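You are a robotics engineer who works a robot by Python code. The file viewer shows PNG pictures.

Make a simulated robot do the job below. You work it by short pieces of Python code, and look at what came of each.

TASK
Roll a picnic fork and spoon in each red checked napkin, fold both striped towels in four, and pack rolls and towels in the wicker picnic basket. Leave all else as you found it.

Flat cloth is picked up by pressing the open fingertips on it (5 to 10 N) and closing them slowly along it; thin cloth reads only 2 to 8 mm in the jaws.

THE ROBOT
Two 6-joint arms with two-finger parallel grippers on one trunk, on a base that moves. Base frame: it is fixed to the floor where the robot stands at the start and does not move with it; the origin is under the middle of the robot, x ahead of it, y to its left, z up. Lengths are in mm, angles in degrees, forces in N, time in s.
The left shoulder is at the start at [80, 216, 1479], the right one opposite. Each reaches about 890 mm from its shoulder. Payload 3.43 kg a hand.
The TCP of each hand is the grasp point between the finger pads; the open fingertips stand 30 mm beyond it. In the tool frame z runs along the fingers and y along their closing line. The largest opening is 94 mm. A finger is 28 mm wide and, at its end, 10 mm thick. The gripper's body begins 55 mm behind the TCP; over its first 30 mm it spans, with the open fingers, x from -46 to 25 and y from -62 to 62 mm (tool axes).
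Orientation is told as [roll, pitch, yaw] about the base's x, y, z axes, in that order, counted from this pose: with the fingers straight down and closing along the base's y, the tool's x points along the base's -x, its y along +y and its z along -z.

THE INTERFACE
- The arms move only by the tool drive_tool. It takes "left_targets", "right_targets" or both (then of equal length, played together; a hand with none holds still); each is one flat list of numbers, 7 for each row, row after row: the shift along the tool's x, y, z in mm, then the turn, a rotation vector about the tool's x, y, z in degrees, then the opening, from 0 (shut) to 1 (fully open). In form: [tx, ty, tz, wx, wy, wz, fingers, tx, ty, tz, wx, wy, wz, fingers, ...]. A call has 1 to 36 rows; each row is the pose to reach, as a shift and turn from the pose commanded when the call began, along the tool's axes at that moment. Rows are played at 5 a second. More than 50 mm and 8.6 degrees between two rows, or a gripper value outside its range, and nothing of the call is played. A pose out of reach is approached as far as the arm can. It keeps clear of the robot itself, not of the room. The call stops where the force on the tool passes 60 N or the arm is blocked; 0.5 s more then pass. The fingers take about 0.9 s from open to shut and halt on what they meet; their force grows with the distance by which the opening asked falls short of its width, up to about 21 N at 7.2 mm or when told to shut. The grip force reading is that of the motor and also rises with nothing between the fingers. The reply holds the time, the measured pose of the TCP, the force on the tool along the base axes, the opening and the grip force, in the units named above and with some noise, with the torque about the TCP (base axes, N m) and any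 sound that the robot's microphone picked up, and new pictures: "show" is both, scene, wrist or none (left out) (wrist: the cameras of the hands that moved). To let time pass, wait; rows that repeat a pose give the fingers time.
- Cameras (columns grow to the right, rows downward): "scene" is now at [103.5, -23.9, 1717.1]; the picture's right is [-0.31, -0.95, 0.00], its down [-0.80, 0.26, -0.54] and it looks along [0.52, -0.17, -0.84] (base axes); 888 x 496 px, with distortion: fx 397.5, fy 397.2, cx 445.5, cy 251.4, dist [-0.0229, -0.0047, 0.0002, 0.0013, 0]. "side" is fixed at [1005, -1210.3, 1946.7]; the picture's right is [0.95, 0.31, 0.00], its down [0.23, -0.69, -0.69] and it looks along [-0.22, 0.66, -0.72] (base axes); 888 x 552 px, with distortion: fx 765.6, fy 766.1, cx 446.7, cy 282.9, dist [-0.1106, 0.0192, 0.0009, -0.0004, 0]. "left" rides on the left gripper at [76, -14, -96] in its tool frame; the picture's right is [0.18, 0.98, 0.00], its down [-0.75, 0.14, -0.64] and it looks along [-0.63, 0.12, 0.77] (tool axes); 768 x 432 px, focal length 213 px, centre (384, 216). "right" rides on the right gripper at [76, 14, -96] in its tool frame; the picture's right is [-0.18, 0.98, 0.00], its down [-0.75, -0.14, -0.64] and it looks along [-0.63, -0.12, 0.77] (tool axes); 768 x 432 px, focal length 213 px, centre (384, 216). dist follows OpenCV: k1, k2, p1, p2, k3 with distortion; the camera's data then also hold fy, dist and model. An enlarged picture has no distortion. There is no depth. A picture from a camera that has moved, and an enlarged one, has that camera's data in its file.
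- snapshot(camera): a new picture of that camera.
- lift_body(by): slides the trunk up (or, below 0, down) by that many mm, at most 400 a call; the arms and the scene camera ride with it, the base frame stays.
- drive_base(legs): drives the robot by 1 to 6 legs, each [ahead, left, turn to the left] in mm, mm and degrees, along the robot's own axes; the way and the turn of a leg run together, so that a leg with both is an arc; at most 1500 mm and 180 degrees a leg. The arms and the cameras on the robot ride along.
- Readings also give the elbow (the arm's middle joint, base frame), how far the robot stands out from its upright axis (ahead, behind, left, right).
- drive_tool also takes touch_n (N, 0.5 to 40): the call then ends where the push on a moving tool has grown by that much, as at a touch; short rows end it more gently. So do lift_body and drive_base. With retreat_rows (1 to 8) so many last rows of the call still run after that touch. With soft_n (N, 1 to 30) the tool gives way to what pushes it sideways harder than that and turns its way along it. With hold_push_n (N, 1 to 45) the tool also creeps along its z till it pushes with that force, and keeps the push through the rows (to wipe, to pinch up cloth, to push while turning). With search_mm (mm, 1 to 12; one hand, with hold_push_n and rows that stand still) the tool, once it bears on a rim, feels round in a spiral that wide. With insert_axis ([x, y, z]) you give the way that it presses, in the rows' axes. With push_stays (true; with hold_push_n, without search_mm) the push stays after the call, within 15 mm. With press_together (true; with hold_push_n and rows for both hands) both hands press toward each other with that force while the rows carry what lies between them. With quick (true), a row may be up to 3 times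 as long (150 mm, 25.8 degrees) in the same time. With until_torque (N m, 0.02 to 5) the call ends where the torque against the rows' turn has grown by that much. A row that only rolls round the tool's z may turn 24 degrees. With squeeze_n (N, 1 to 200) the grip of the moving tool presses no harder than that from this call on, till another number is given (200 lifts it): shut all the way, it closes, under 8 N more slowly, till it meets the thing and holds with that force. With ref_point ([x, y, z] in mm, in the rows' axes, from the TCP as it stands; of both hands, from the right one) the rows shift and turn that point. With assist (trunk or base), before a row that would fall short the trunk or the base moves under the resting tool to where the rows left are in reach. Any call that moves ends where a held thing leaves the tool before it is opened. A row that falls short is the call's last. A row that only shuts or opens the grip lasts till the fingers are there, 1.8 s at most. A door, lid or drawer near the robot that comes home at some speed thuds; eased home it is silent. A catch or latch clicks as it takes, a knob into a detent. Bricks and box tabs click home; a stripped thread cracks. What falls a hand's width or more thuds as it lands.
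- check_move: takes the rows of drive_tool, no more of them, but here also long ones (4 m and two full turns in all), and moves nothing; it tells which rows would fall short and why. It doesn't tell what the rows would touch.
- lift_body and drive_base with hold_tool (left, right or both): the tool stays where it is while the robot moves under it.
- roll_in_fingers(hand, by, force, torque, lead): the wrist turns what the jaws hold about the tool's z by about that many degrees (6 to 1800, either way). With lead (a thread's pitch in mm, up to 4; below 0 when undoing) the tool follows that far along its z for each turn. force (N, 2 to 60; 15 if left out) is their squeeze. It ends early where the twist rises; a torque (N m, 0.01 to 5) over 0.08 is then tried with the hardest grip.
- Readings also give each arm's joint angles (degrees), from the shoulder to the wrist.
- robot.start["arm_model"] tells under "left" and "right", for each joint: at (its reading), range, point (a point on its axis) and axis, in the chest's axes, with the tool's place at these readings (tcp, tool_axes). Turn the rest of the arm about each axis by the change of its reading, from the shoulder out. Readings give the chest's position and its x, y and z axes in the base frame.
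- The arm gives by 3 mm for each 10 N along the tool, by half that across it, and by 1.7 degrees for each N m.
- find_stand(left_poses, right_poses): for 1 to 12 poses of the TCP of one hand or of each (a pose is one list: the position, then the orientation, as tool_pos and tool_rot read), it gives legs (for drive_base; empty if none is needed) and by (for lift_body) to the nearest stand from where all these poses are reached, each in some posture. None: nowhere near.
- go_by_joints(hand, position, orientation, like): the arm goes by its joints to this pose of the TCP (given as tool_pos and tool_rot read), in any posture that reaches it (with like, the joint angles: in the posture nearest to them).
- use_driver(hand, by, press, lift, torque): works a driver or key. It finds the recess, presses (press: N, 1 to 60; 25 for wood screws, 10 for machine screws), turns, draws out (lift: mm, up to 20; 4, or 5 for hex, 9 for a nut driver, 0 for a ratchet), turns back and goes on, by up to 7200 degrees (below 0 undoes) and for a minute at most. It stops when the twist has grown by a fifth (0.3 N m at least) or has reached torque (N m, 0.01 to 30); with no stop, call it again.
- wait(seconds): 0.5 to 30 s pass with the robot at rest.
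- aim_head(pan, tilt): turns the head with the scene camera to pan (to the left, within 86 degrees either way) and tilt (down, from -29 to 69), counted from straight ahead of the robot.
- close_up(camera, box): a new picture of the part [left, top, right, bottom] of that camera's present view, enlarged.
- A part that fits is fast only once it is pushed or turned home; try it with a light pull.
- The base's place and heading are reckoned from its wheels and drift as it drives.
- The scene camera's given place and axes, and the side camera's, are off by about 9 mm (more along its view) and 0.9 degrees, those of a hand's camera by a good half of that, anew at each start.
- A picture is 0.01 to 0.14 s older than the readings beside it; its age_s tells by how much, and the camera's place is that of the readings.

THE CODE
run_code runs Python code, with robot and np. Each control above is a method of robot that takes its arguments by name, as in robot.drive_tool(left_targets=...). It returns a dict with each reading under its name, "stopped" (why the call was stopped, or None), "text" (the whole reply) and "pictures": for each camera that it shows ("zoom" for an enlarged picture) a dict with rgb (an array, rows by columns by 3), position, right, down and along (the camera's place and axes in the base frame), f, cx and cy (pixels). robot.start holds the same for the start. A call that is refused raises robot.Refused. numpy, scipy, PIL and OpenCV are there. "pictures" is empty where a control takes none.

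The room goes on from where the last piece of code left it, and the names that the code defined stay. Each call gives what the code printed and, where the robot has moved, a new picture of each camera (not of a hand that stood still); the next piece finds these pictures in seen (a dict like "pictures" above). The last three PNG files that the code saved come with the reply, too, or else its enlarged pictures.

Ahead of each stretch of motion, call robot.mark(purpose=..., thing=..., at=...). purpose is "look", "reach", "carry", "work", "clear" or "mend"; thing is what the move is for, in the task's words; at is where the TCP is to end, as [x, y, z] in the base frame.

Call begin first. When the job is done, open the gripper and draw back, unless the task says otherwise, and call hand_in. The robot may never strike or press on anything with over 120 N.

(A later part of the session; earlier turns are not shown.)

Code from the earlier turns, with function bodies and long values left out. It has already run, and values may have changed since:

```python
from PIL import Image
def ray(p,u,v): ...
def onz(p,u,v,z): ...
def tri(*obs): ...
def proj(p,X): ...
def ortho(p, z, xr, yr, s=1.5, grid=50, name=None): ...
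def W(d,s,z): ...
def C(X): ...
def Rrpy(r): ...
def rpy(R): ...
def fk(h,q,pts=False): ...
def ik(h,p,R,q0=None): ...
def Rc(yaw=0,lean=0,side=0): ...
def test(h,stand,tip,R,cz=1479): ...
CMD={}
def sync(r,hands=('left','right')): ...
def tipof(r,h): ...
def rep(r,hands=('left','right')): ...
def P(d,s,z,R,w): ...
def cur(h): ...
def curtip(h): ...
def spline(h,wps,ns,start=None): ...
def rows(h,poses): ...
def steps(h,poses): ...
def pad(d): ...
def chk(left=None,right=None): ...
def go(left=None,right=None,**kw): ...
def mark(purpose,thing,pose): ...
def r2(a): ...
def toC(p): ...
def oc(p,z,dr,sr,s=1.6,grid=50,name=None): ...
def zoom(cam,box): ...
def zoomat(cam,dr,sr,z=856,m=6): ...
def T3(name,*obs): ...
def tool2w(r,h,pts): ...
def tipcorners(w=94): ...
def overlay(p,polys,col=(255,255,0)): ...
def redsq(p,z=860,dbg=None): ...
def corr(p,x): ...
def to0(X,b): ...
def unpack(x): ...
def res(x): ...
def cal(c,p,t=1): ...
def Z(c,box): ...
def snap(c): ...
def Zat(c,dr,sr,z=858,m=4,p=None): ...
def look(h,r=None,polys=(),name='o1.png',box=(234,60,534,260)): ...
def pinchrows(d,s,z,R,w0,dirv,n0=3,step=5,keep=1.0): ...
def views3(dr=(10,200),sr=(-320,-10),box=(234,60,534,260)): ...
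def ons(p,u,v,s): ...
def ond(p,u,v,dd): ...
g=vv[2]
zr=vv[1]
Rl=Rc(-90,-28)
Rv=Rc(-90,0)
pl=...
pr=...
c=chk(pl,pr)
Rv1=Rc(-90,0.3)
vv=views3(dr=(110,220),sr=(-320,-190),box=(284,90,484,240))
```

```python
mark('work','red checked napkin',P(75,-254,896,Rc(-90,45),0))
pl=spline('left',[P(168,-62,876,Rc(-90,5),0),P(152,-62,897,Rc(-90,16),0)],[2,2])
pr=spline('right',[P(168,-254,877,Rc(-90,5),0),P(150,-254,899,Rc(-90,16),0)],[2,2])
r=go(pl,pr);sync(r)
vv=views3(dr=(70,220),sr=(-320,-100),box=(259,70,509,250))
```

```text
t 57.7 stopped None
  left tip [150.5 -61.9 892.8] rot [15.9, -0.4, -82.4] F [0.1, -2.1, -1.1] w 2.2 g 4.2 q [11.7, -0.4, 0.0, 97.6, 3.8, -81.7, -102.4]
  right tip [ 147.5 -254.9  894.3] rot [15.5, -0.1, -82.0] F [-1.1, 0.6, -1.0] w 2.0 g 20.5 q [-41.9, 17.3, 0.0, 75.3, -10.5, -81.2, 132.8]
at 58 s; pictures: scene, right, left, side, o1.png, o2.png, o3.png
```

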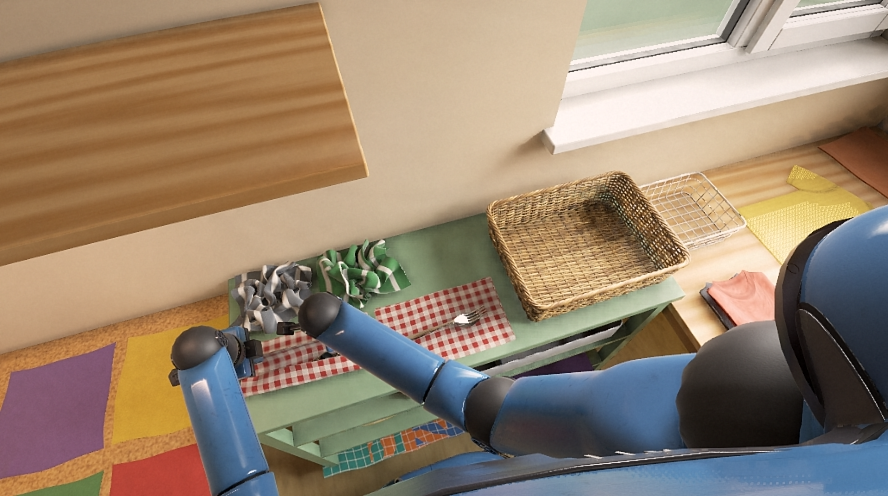

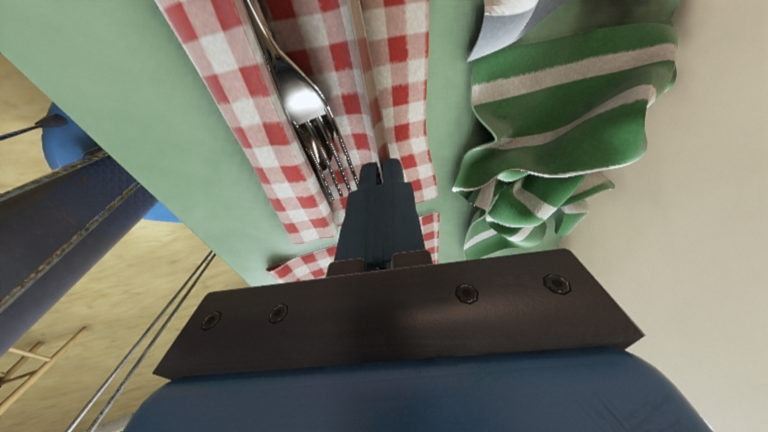

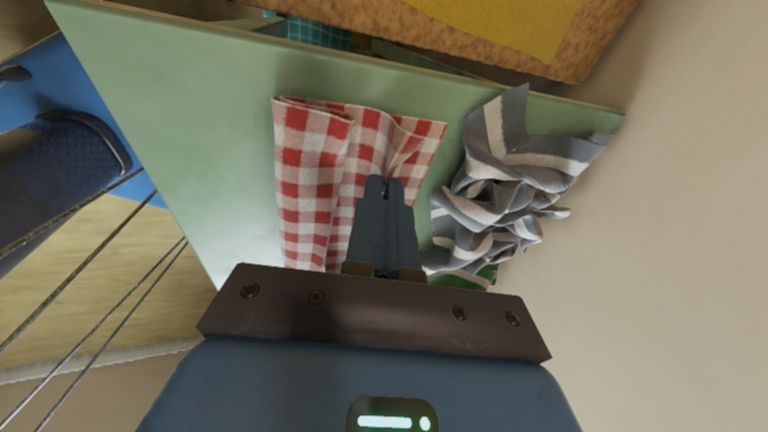

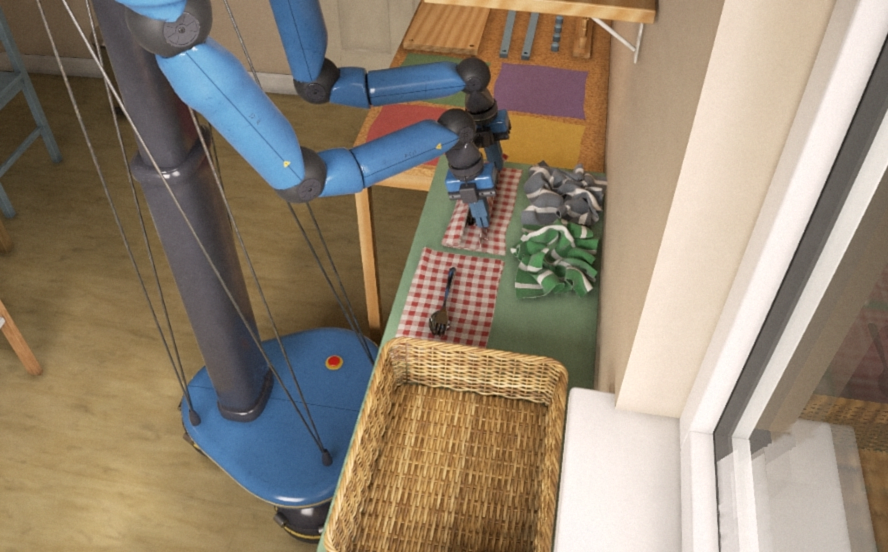

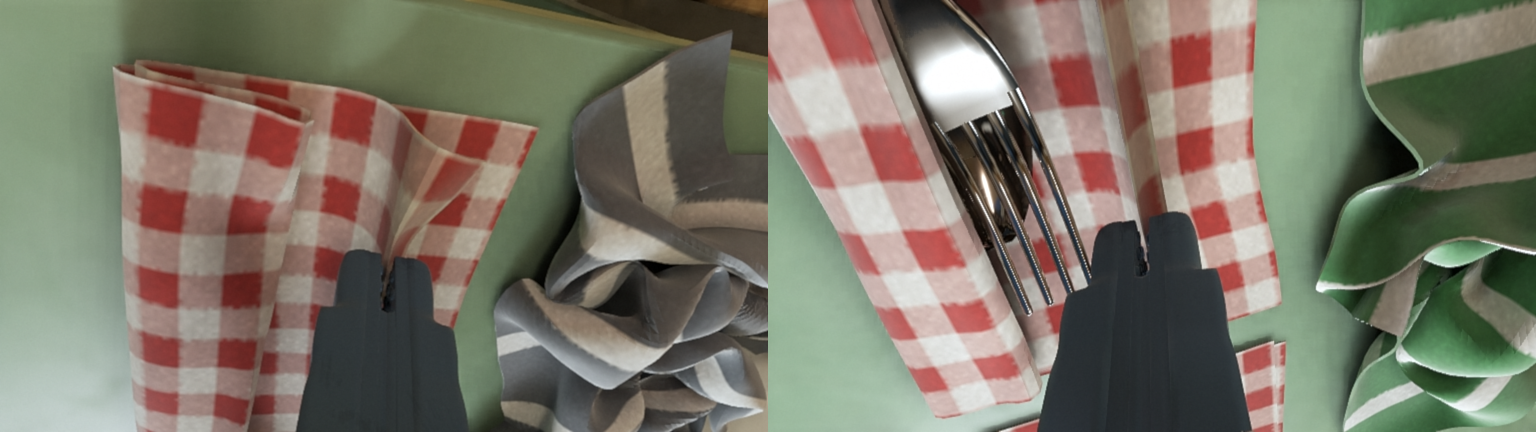

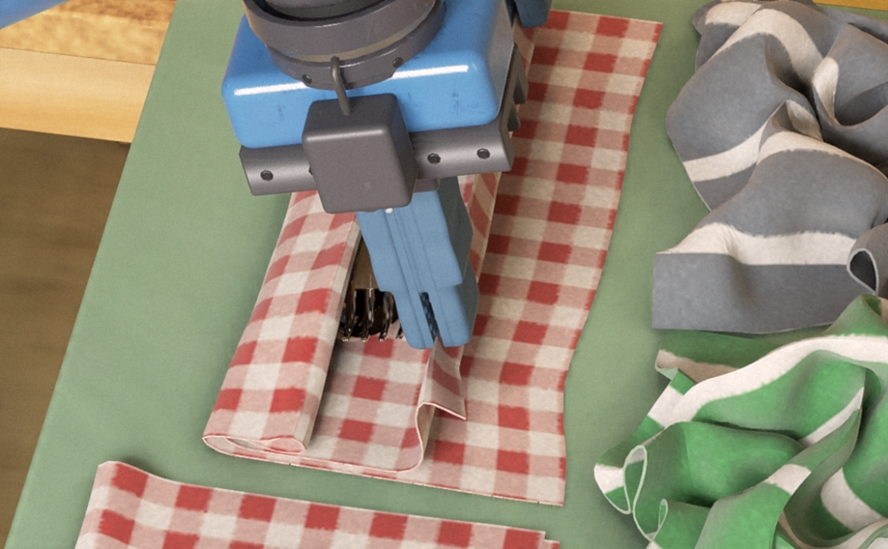

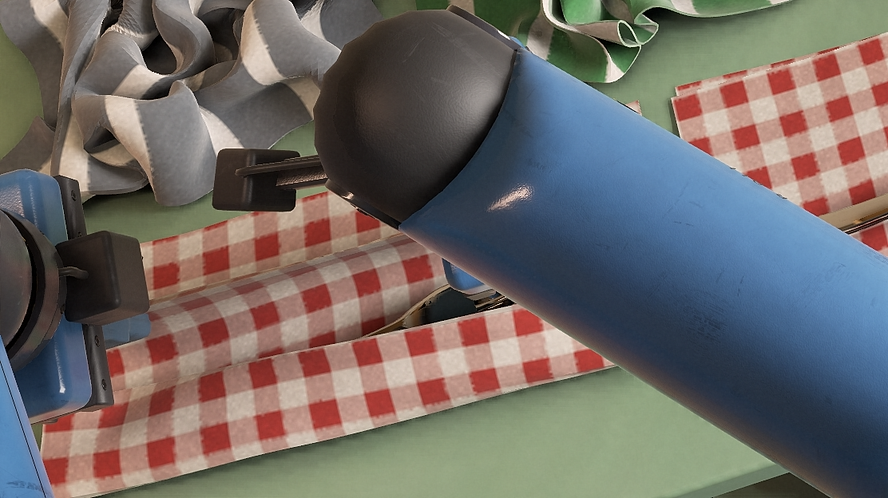

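```python
CMD['left'][2]=CMD['right'][2]=0
pl=spline('left',[P(122,-62,900,Rc(-90,30),0),P(86,-62,888,Rc(-90,42),0)],[3,4])
pr=spline('right',[P(122,-255,910,Rc(-90,30),0),P(80,-255,901,Rc(-90,42),0)],[3,4])
c=chk(pl,pr)
if 'every row' in c['text']:
    r=go(pl,pr);vv=views3(dr=(40,220),sr=(-320,-10),box=(234,30,534,250))
```

```text
{'left': (7, (np.float64(12.4), np.float64(4.7))), 'right': (7, (np.float64(14.0), np.float64(4.8)))} right hand would fall short: row 7 (row 7: the arm would meet the robot's body; short by 13.0 mm and 3.0 degrees; another posture of the arm reaches the last pose; with assist the robot looks for a place from which the rows are in reach)
at 58 s; pictures: scene, side
```

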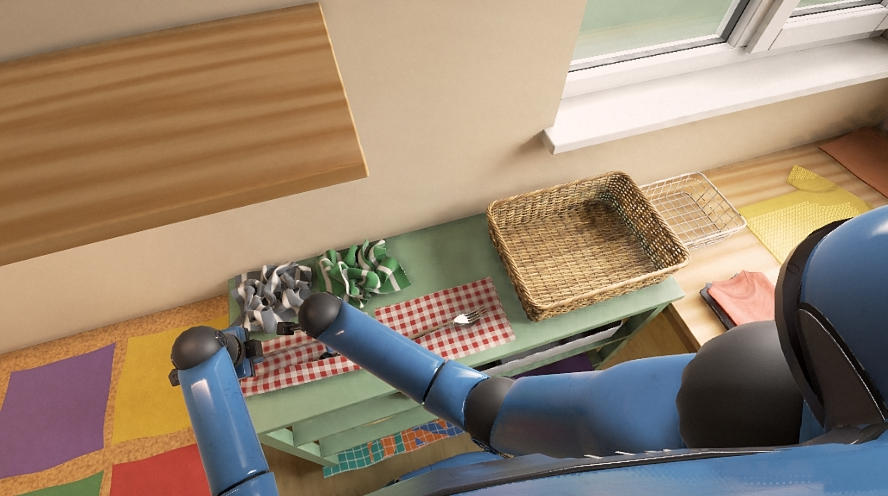

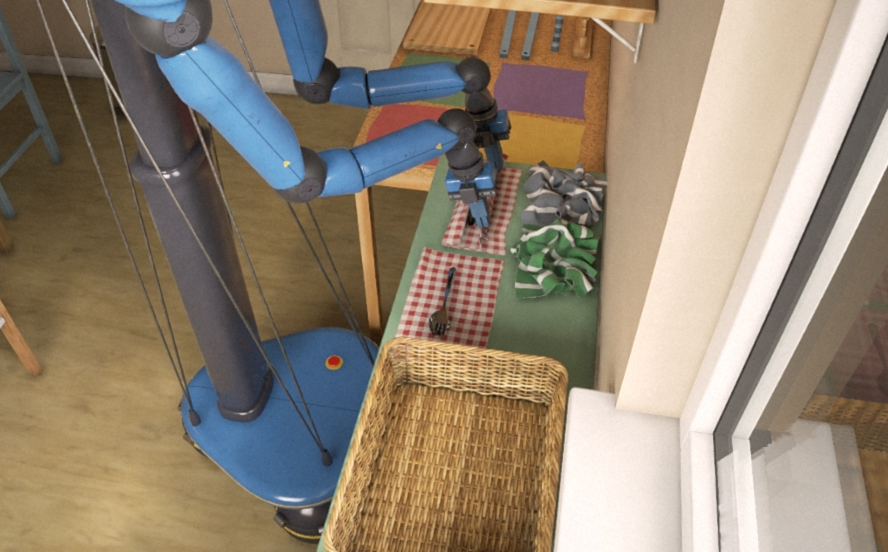

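```python
pr=spline('right',[P(122,-255,910,Rc(-90,27),0),P(80,-255,900,Rc(-90,34),0)],[3,4])
c=chk(pl,pr)
if 'every row' in c['text']:
    r=go(pl,pr);vv=views3(dr=(40,220),sr=(-320,-10),box=(234,30,534,250))
```

```text
{'left': (7, (np.float64(12.4), np.float64(4.7))), 'right': (7, (np.float64(13.5), np.float64(3.8)))} every row is in reach
t 59.7 stopped None
  left tip [ 85.3 -61.7 889.2] rot [42.2, 0.3, -82.3] F [0.4, -1.5, -1.3] w 2.2 g 4.2 q [20.6, -23.6, 0.0, 107.8, 19.5, -45.7, -120.1]
  right tip [  79.4 -255.1  899.7] rot [34.0, -0.1, -82.0] F [0.4, 0.6, -0.3] w 2.0 g 20.8 q [-56.1, 2.6, 0.0, 89.8, -29.0, -74.1, 149.9]
at 60 s; pictures: scene, right, left, side, o1.png, o2.png, o3.png
```

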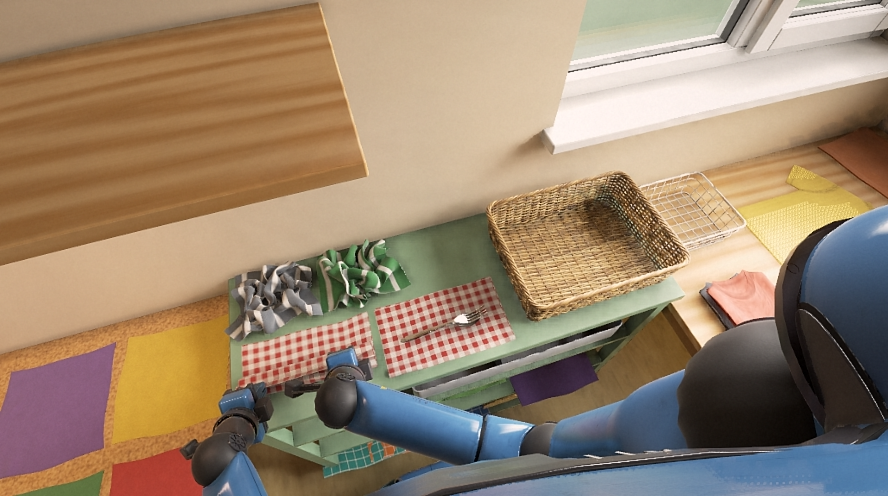

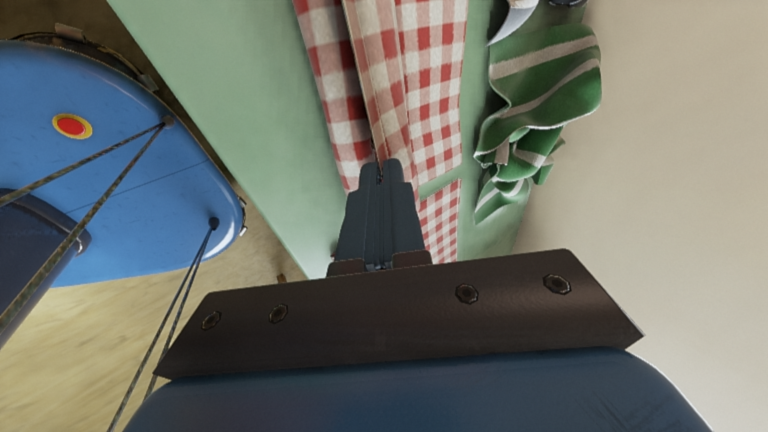

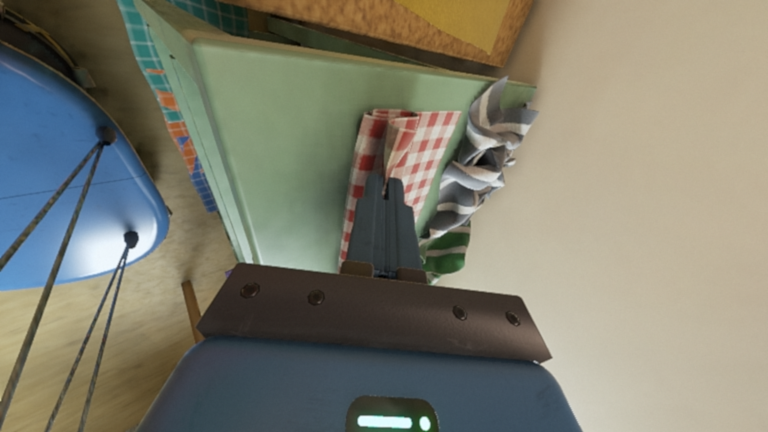

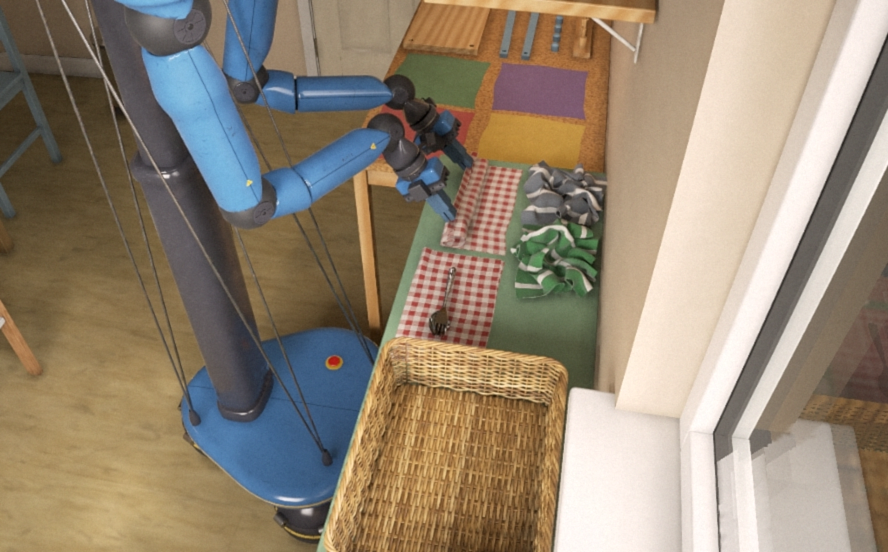

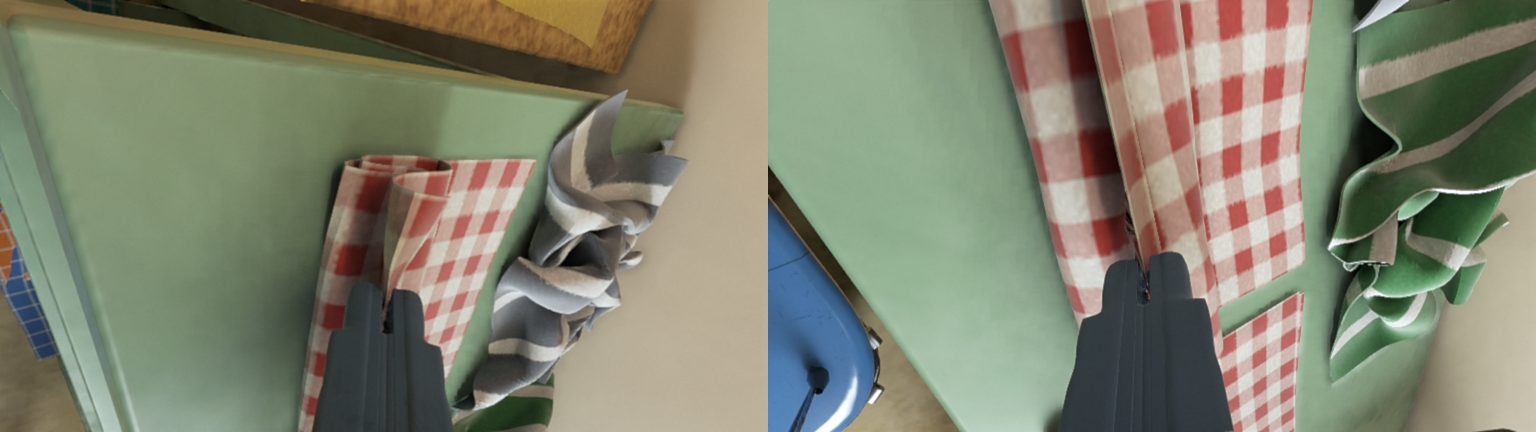

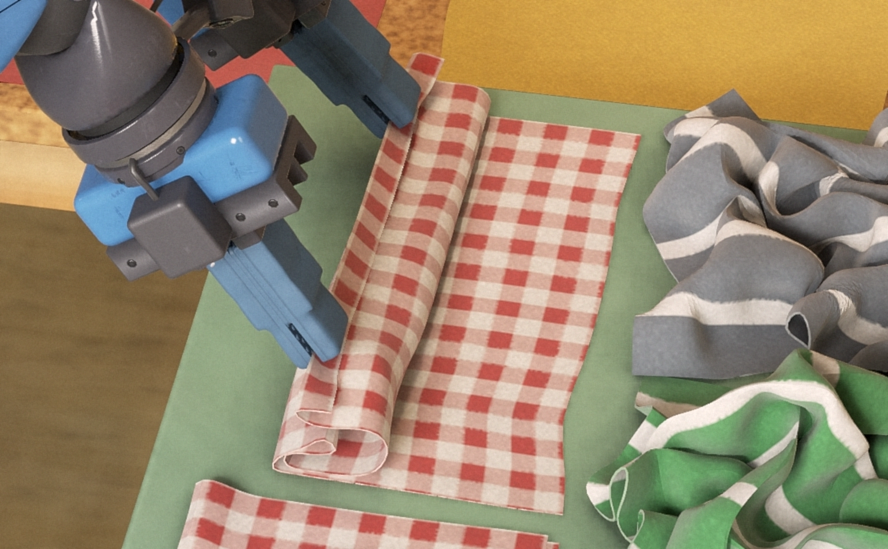

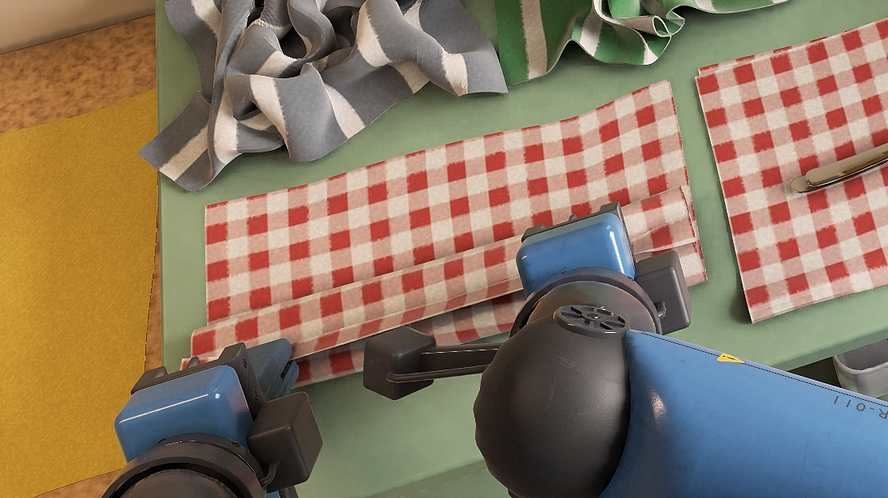

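```python
g=vv[2]
for q in [(273,466),(335,448),(388,455),(340,430),(298,412),(333,412),(563,513)]: print(q,ons(g,*q,-307))
for q in [(490,100),(443,60)]: print(q,ons(g,*q,-15))
pl=spline('left',[P(74,-62,880,Rc(-90,46),0)],[2])
pr=spline('right',[P(66,-255,892,Rc(-90,32),0)],[2])
c=chk(pl,pr)
if 'every row' in c['text']:
    r=go(pl,pr);vv=views3(dr=(40,160),sr=(-320,-10),box=(234,30,534,250))
    g=Zat('side',(40,150),(-320,-230),z=[860,900]);Image.fromarray(g['rgb']).save('o3.png')
```

```text
(273, 466) [  64.6 -307.   864.6]
(335, 448) [  93.7 -307.   880.9]
(388, 455) [ 118.5 -307.   880.7]
(340, 430) [  95.9 -307.   892.5]
(298, 412) [  76.4 -307.   900.4]
(333, 412) [  92.6 -307.   903.1]
(563, 513) [ 200.7 -307.   858. ]
(490, 100) [124.6 -15.  866.1]
(443, 60) [ 99.2 -15.  888.2]
{'left': (2, (np.float64(8.2), np.float64(2.0))), 'right': (2, (np.float64(7.5), np.float64(1.0)))} left hand would fall short: row 2 (row 2: the arm would meet the robot's body; short by 10.0 mm and 3.0 degrees; no clear posture reaches the last pose from here; it does with the base 71.0 mm ahead and 71.0 to the left; it does with the tool turned by [-2.0, 15.0, 0.0] degrees about the base axes; with assist the robot looks for a place from which the rows are in reach)
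at 60 s; pictures: scene, side
```

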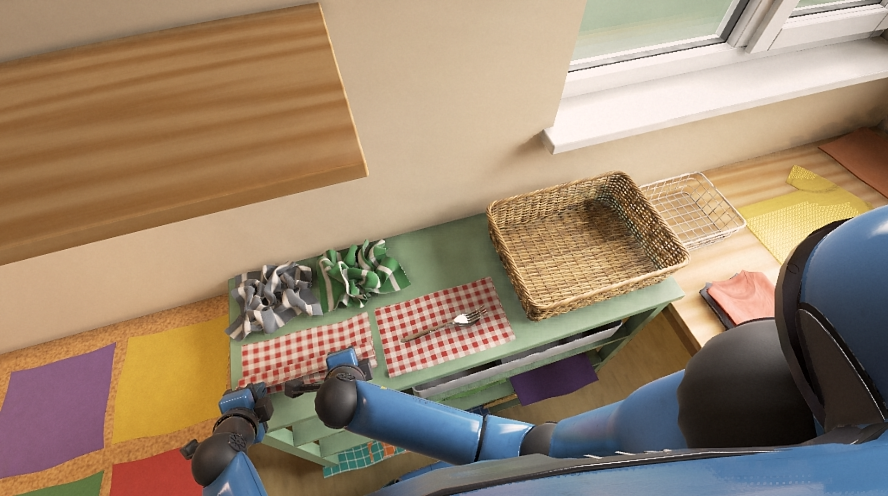

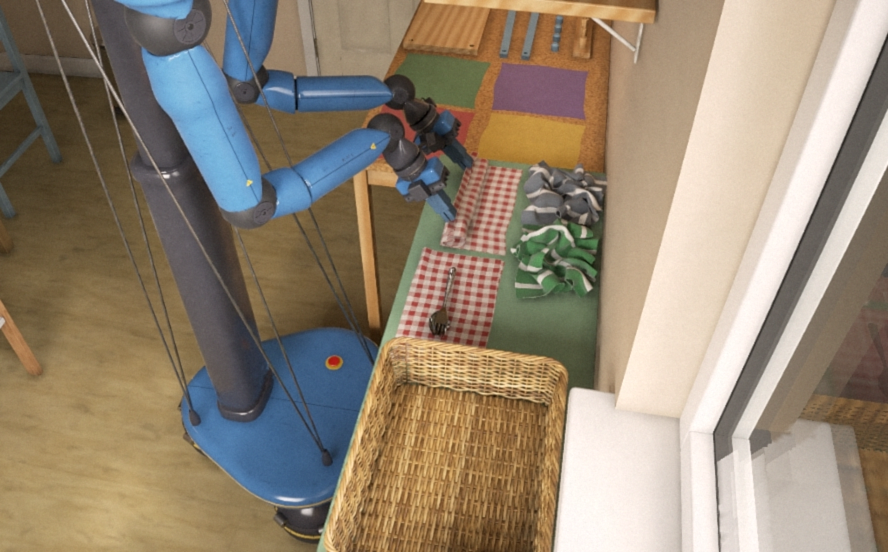

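```python
def go(left=None,right=None,**kw):
    d=pad({h:v for h,v in (('left',left),('right',right)) if v})
    r=robot.drive_tool(**{h+'_targets':rows(h,v) for h,v in d.items()},**kw)
    for h,v in d.items(): CMD[h]=list(v[-1])
    if r['stopped'] or 'hold_push_n' in kw or 'touch_n' in kw:
        sync(r,d.keys())
        if 'hold_push_n' in kw and not r['stopped']:
            for h in d: CMD[h][0]=CMD[h][0]-0.55*(np.array(r[h+'_ft_force'])+[0,0,1])
    rep(r,d.keys());return r
pl=spline('left',[P(79,-62,882,Rc(-90,39),0),P(76,-62,882,Rc(-90,38),16),P(58,-62,888,Rc(-90,28),20)],[2,2,3])
pr=spline('right',[P(75,-255,893,Rc(-90,32),0),P(72,-255,892,Rc(-90,31),16),P(52,-255,895,Rc(-90,22),20)],[2,2,3])
pl2=spline('left',[P(75,-62,920,Rc(-90,15),22),P(150,-62,920,Rc(-90,4),22),P(181,-62,882,Rv1,22)],[2,3,3],start=pl[-1])
pr2=spline('right',[P(70,-255,926,Rc(-90,12),22),P(150,-255,924,Rc(-90,3),22),P(178,-254,882,Rv1,22)],[2,3,3],start=pr[-1])
c=chk(pl+pl2,pr+pr2)
if 'every row' in c['text']:
    r=go(pl+pl2,pr+pr2);vv=views3(dr=(40,220),sr=(-320,-10))
    a=oc(vv[0],861,(40,240),(-130,20),5,10);b=oc(vv[1],861,(40,240),(-330,-180),5,10);Image.fromarray(np.hstack([a,b])).save('o1.png')
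    Image.fromarray(vv[2]['rgb']).save('o2.png');Image.fromarray(vv[3]['rgb']).save('o3.png')
```

```text
{'left': (15, (np.float64(32.0), np.float64(6.5))), 'right': (15, (np.float64(34.1), np.float64(5.0)))} every row is in reach
t 63.5 stopped None
  left tip [180.8 -61.4 882.2] rot [0.0, 0.1, -81.9] F [-0.1, -0.2, -2.1] w 21.2 g 0.0 q [8.9, 14.7, 0.0, 78.2, -0.1, -93.0, -99.1]
  right tip [ 177.8 -253.9  882.2] rot [0.3, -0.3, -82.0] F [0.2, 0.4, -1.4] w 22.9 g 0.0 q [-35.4, 32.0, 0.0, 51.4, -0.4, -83.2, 125.7]
at 64 s; pictures: scene, right, left, side, o1.png, o2.png, o3.png
```

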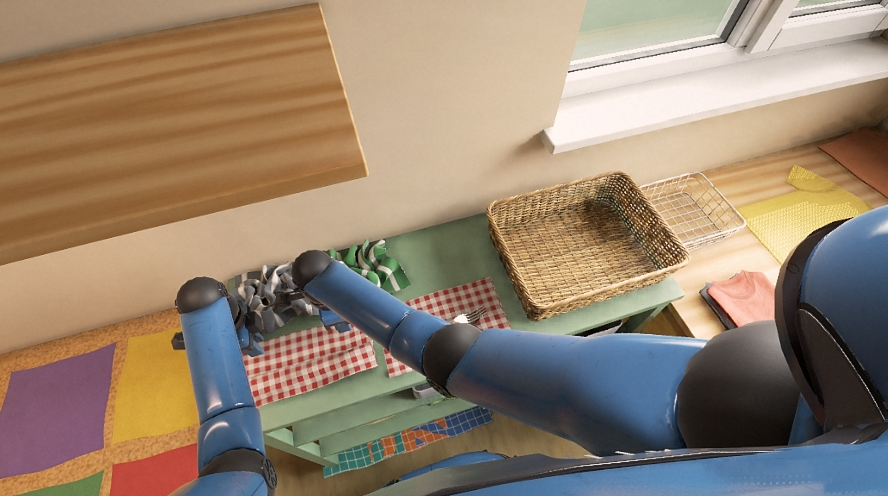

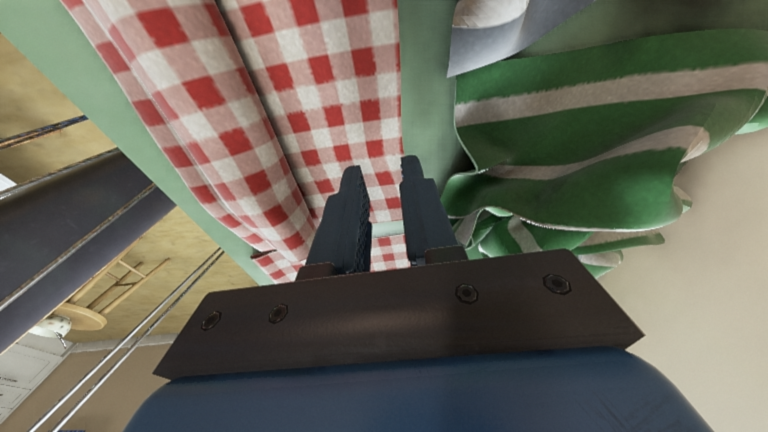

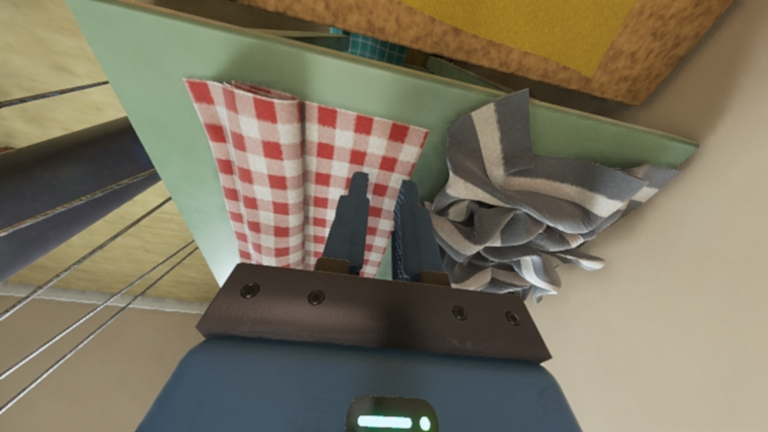

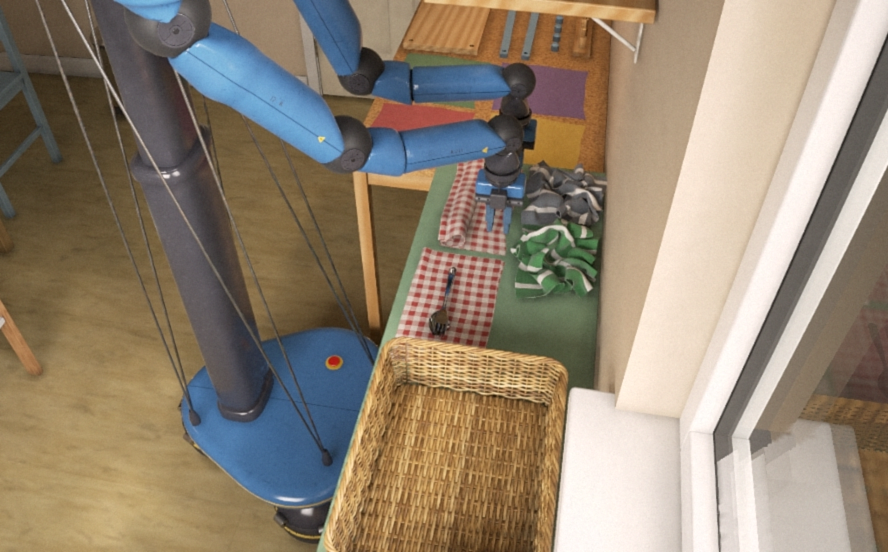

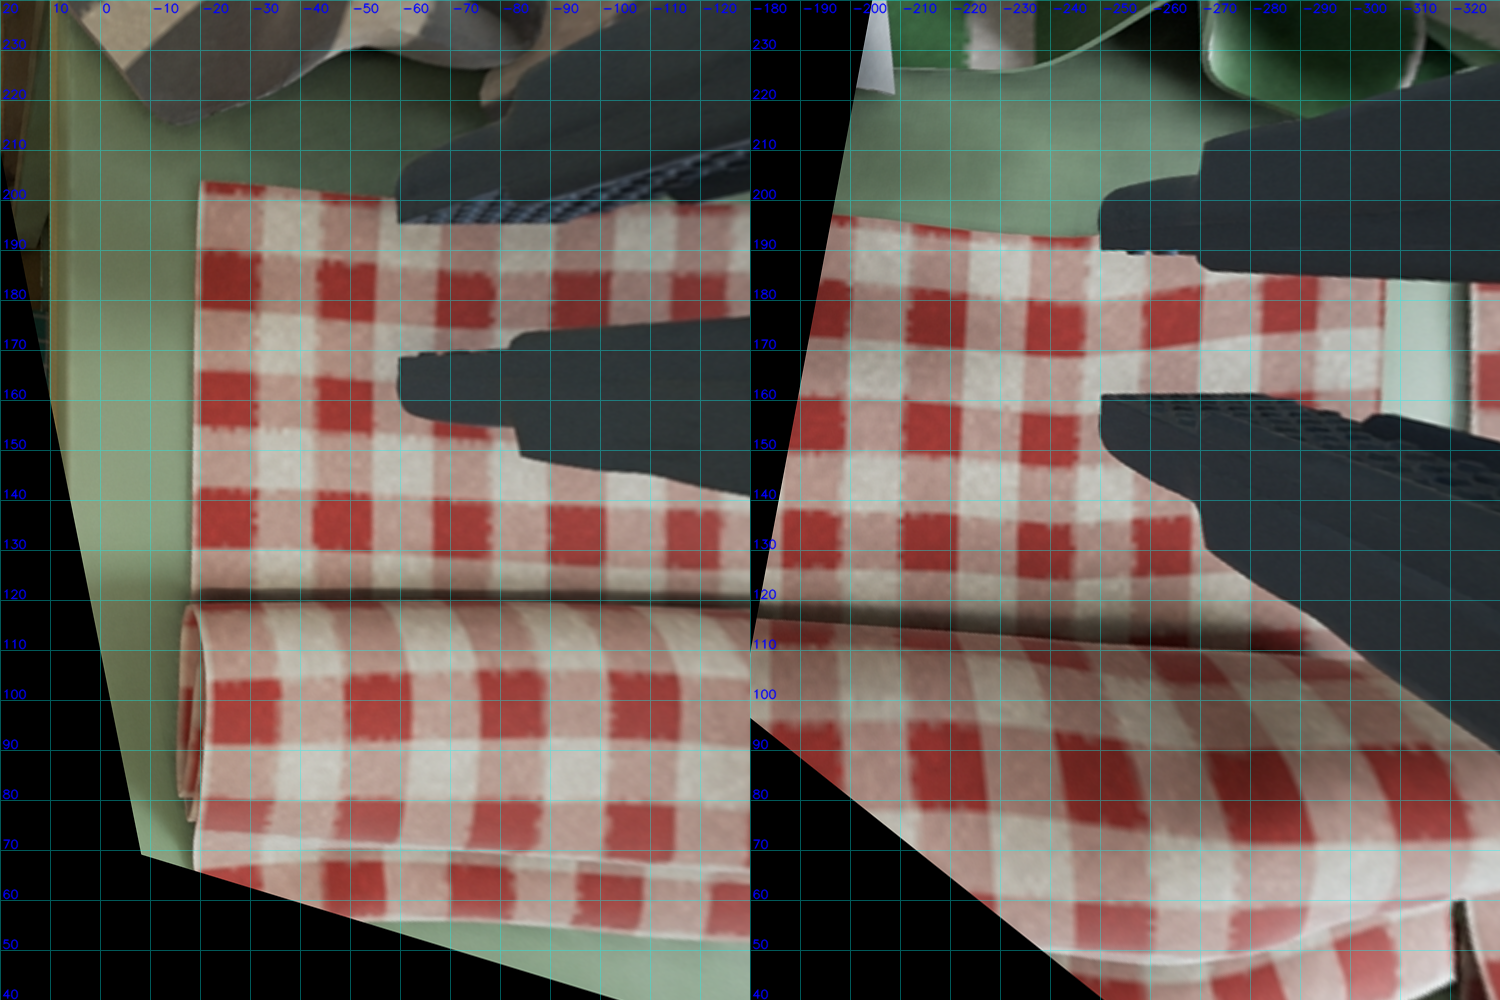

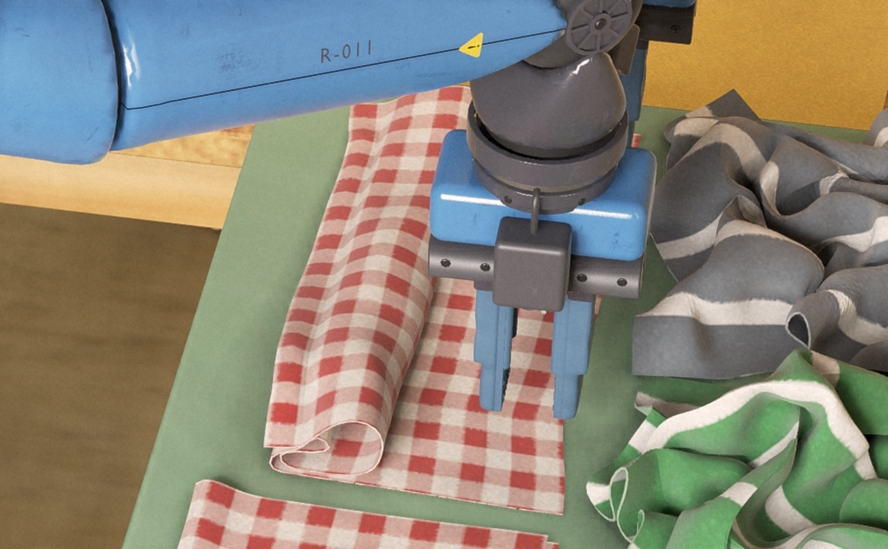

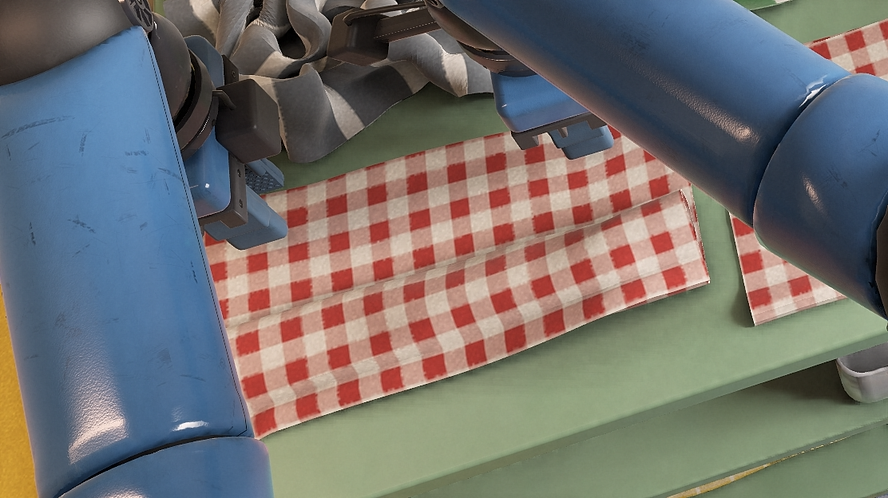

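```python
mark('reach','red checked napkin',P(177,-254,861,Rv1,22))
r=go(spline('left',[P(184,-62,862,Rv1,22)],[3]),spline('right',[P(177,-254,862,Rv1,22)],[3]))
r=go(pinchrows(184,-62,862,Rv1,22,(-1,0),n0=4,step=4),pinchrows(177,-254,862,Rv1,22,(-1,0),n0=4,step=4),hold_push_n=6)
mark('work','red checked napkin',P(75,-254,896,Rc(-90,32),0))
pl=spline('left',[P(173,-62,877,Rc(-90,5),0),P(152,-62,899,Rc(-90,16),0),P(122,-62,902,Rc(-90,28),0)],[2,2,2])
pr=spline('right',[P(167,-254,877,Rc(-90,5),0),P(149,-254,902,Rc(-90,15),0),P(122,-255,912,Rc(-90,25),0)],[2,2,2])
if min(r['left_width'],r['right_width'])>0.5:
    r=go(pl,pr)
vv=views3(dr=(40,220),sr=(-320,-10),box=(234,30,534,250))
```

```text
t 64.8 stopped None
  left tip [183.7 -62.  862. ] rot [0.0, 0.1, -81.9] F [-0.1, 0.5, -1.8] w 21.2 g 0.0 q [8.8, 15.5, 0.0, 73.6, -0.1, -89.0, -99.0]
  right tip [ 177.4 -253.9  861.6] rot [0.3, -0.3, -82.0] F [-0.4, 0.2, -0.6] w 21.4 g 0.1 q [-35.4, 33.4, 0.0, 45.1, -0.4, -78.3, 125.8]
t 67.5 stopped None
  left tip [177.5 -62.  861. ] rot [0.6, 0.3, -81.9] F [0.8, 1.0, 6.7] w 2.3 g 5.6 q [8.9, 14.2, 0.0, 75.1, -0.2, -88.7, -99.1]
  right tip [ 171.1 -253.4  861.4] rot [0.6, 0.0, -81.9] F [2.7, 0.4, 6.9] w 2.1 g 11.3 q [-35.9, 31.9, 0.0, 47.4, -0.4, -78.9, 126.1]
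t 69.4 stopped None
  left tip [121.1 -61.  903.3] rot [27.6, -0.3, -82.4] F [-0.3, -1.5, -1.1] w 2.2 g 4.1 q [15.0, -11.7, 0.0, 107.5, 7.9, -69.3, -106.6]
  right tip [ 121.9 -255.   913. ] rot [24.6, 0.3, -82.3] F [-0.4, 1.3, 0.9] w 2.0 g 11.3 q [-47.4, 9.8, 0.0, 86.6, -18.1, -79.7, 138.6]
at 69 s; pictures: scene, right, left, side, o1.png, o2.png, o3.png
```

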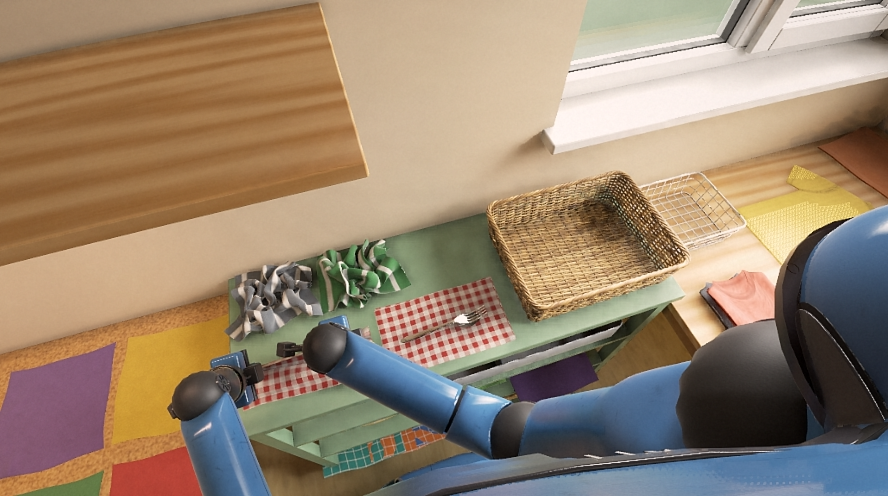

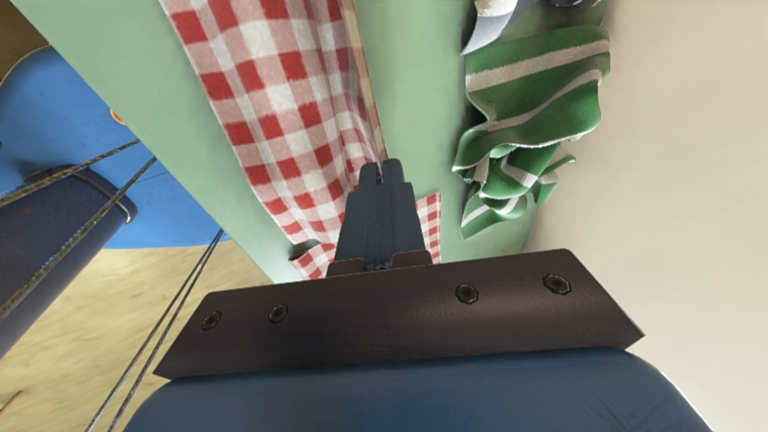

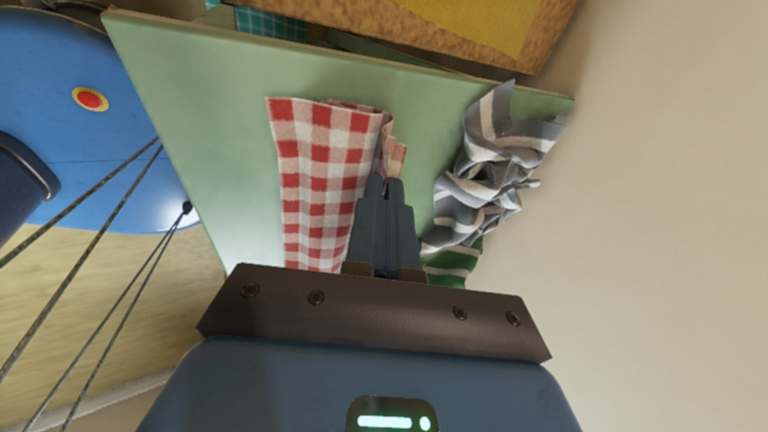

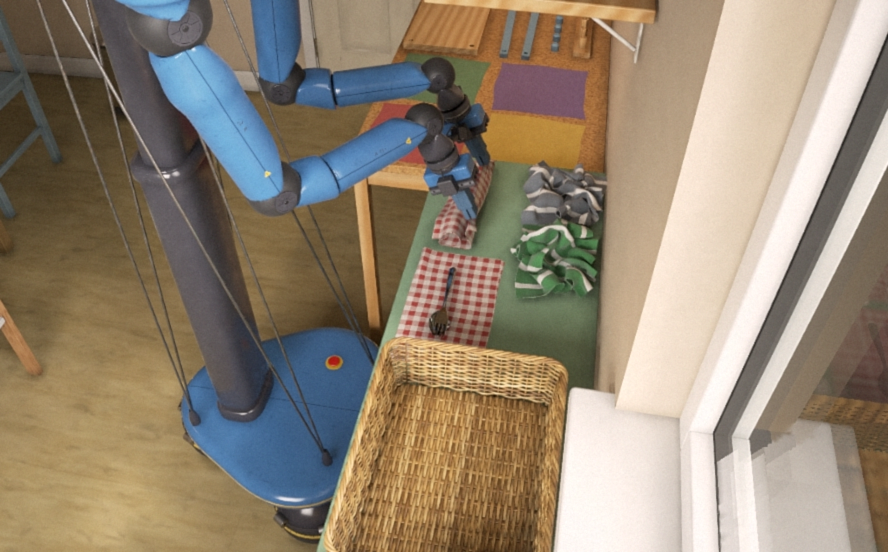

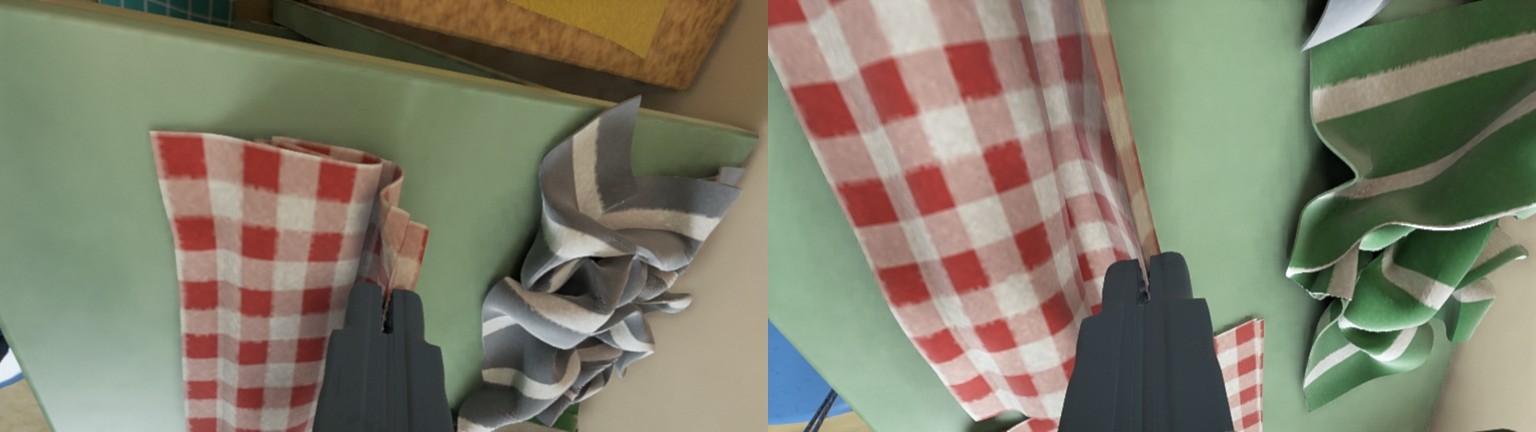

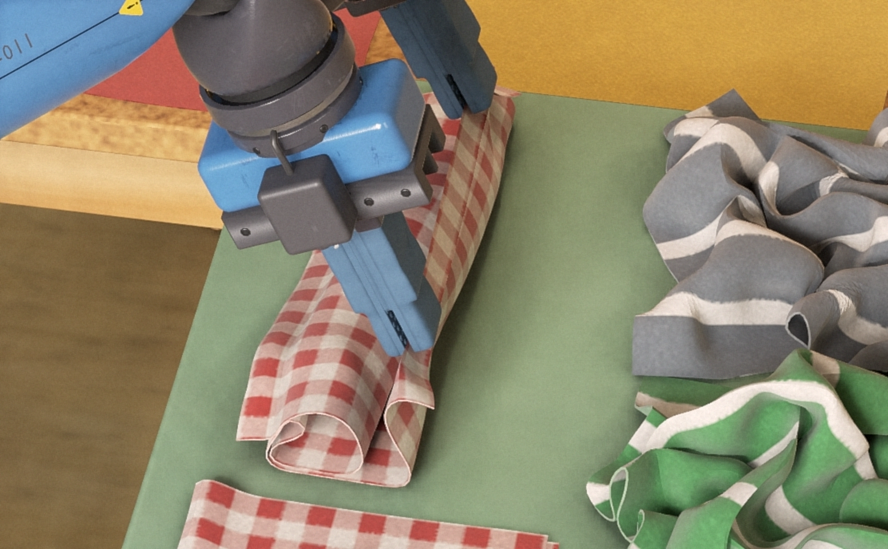

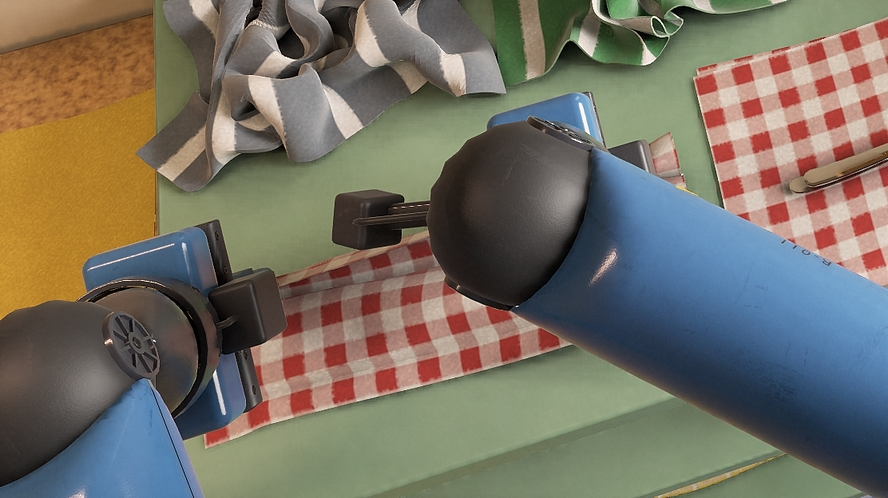

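```python
pl=spline('left',[P(98,-62,895,Rc(-90,35),0),P(76,-62,883,Rc(-90,37),0),P(73,-62,883,Rc(-90,36),16),P(55,-62,889,Rc(-90,26),20),P(45,-55,925,Rc(-90,14),30)],[2,3,2,3,3])
pr=spline('right',[P(97,-255,907,Rc(-90,29),0),P(71,-255,896,Rc(-90,31),0),P(68,-255,895,Rc(-90,30),16),P(48,-255,898,Rc(-90,21),20),P(45,-268,930,Rc(-90,10),30)],[2,3,2,3,3])
c=chk(pl,pr)
if 'every row' in c['text']:
    r=go(pl[:5],pr[:5])
    mark('clear','red checked napkin',pr[-1])
    r=go(pl[5:],pr[5:]);vv=views3(dr=(30,140),sr=(-320,-10),box=(234,30,534,250))
```

```text
{'left': (13, (np.float64(17.0), np.float64(4.0))), 'right': (13, (np.float64(16.3), np.float64(3.7)))} every row is in reach
t 70.8 stopped None
  left tip [ 74.1 -60.9 884.1] rot [36.3, -0.2, -82.1] F [-0.5, -2.1, -1.2] w 2.2 g 4.5 q [20.3, -22.6, 0.0, 109.1, 15.4, -53.0, -116.2]
  right tip [  70.4 -255.2  897.9] rot [30.6, -0.1, -82.2] F [-0.3, 2.4, 0.2] w 2.0 g 10.3 q [-55.8, 2.8, 0.0, 90.5, -25.8, -76.6, 148.5]
t 72.9 stopped None
  left tip [ 44.3 -53.6 925.8] rot [13.6, -0.3, -82.3] F [-0.6, -0.4, -1.1] w 30.2 g 0.1 q [17.8, -14.6, 0.0, 117.7, 4.5, -90.2, -107.8]
  right tip [  45.2 -268.3  931.4] rot [9.8, 0.1, -82.2] F [0.4, -0.3, -0.6] w 29.8 g 0.0 q [-48.2, 6.6, 0.0, 97.3, -7.4, -97.2, 137.3]
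at 73 s; pictures: scene, right, left, side, o1.png, o2.png, o3.png
```

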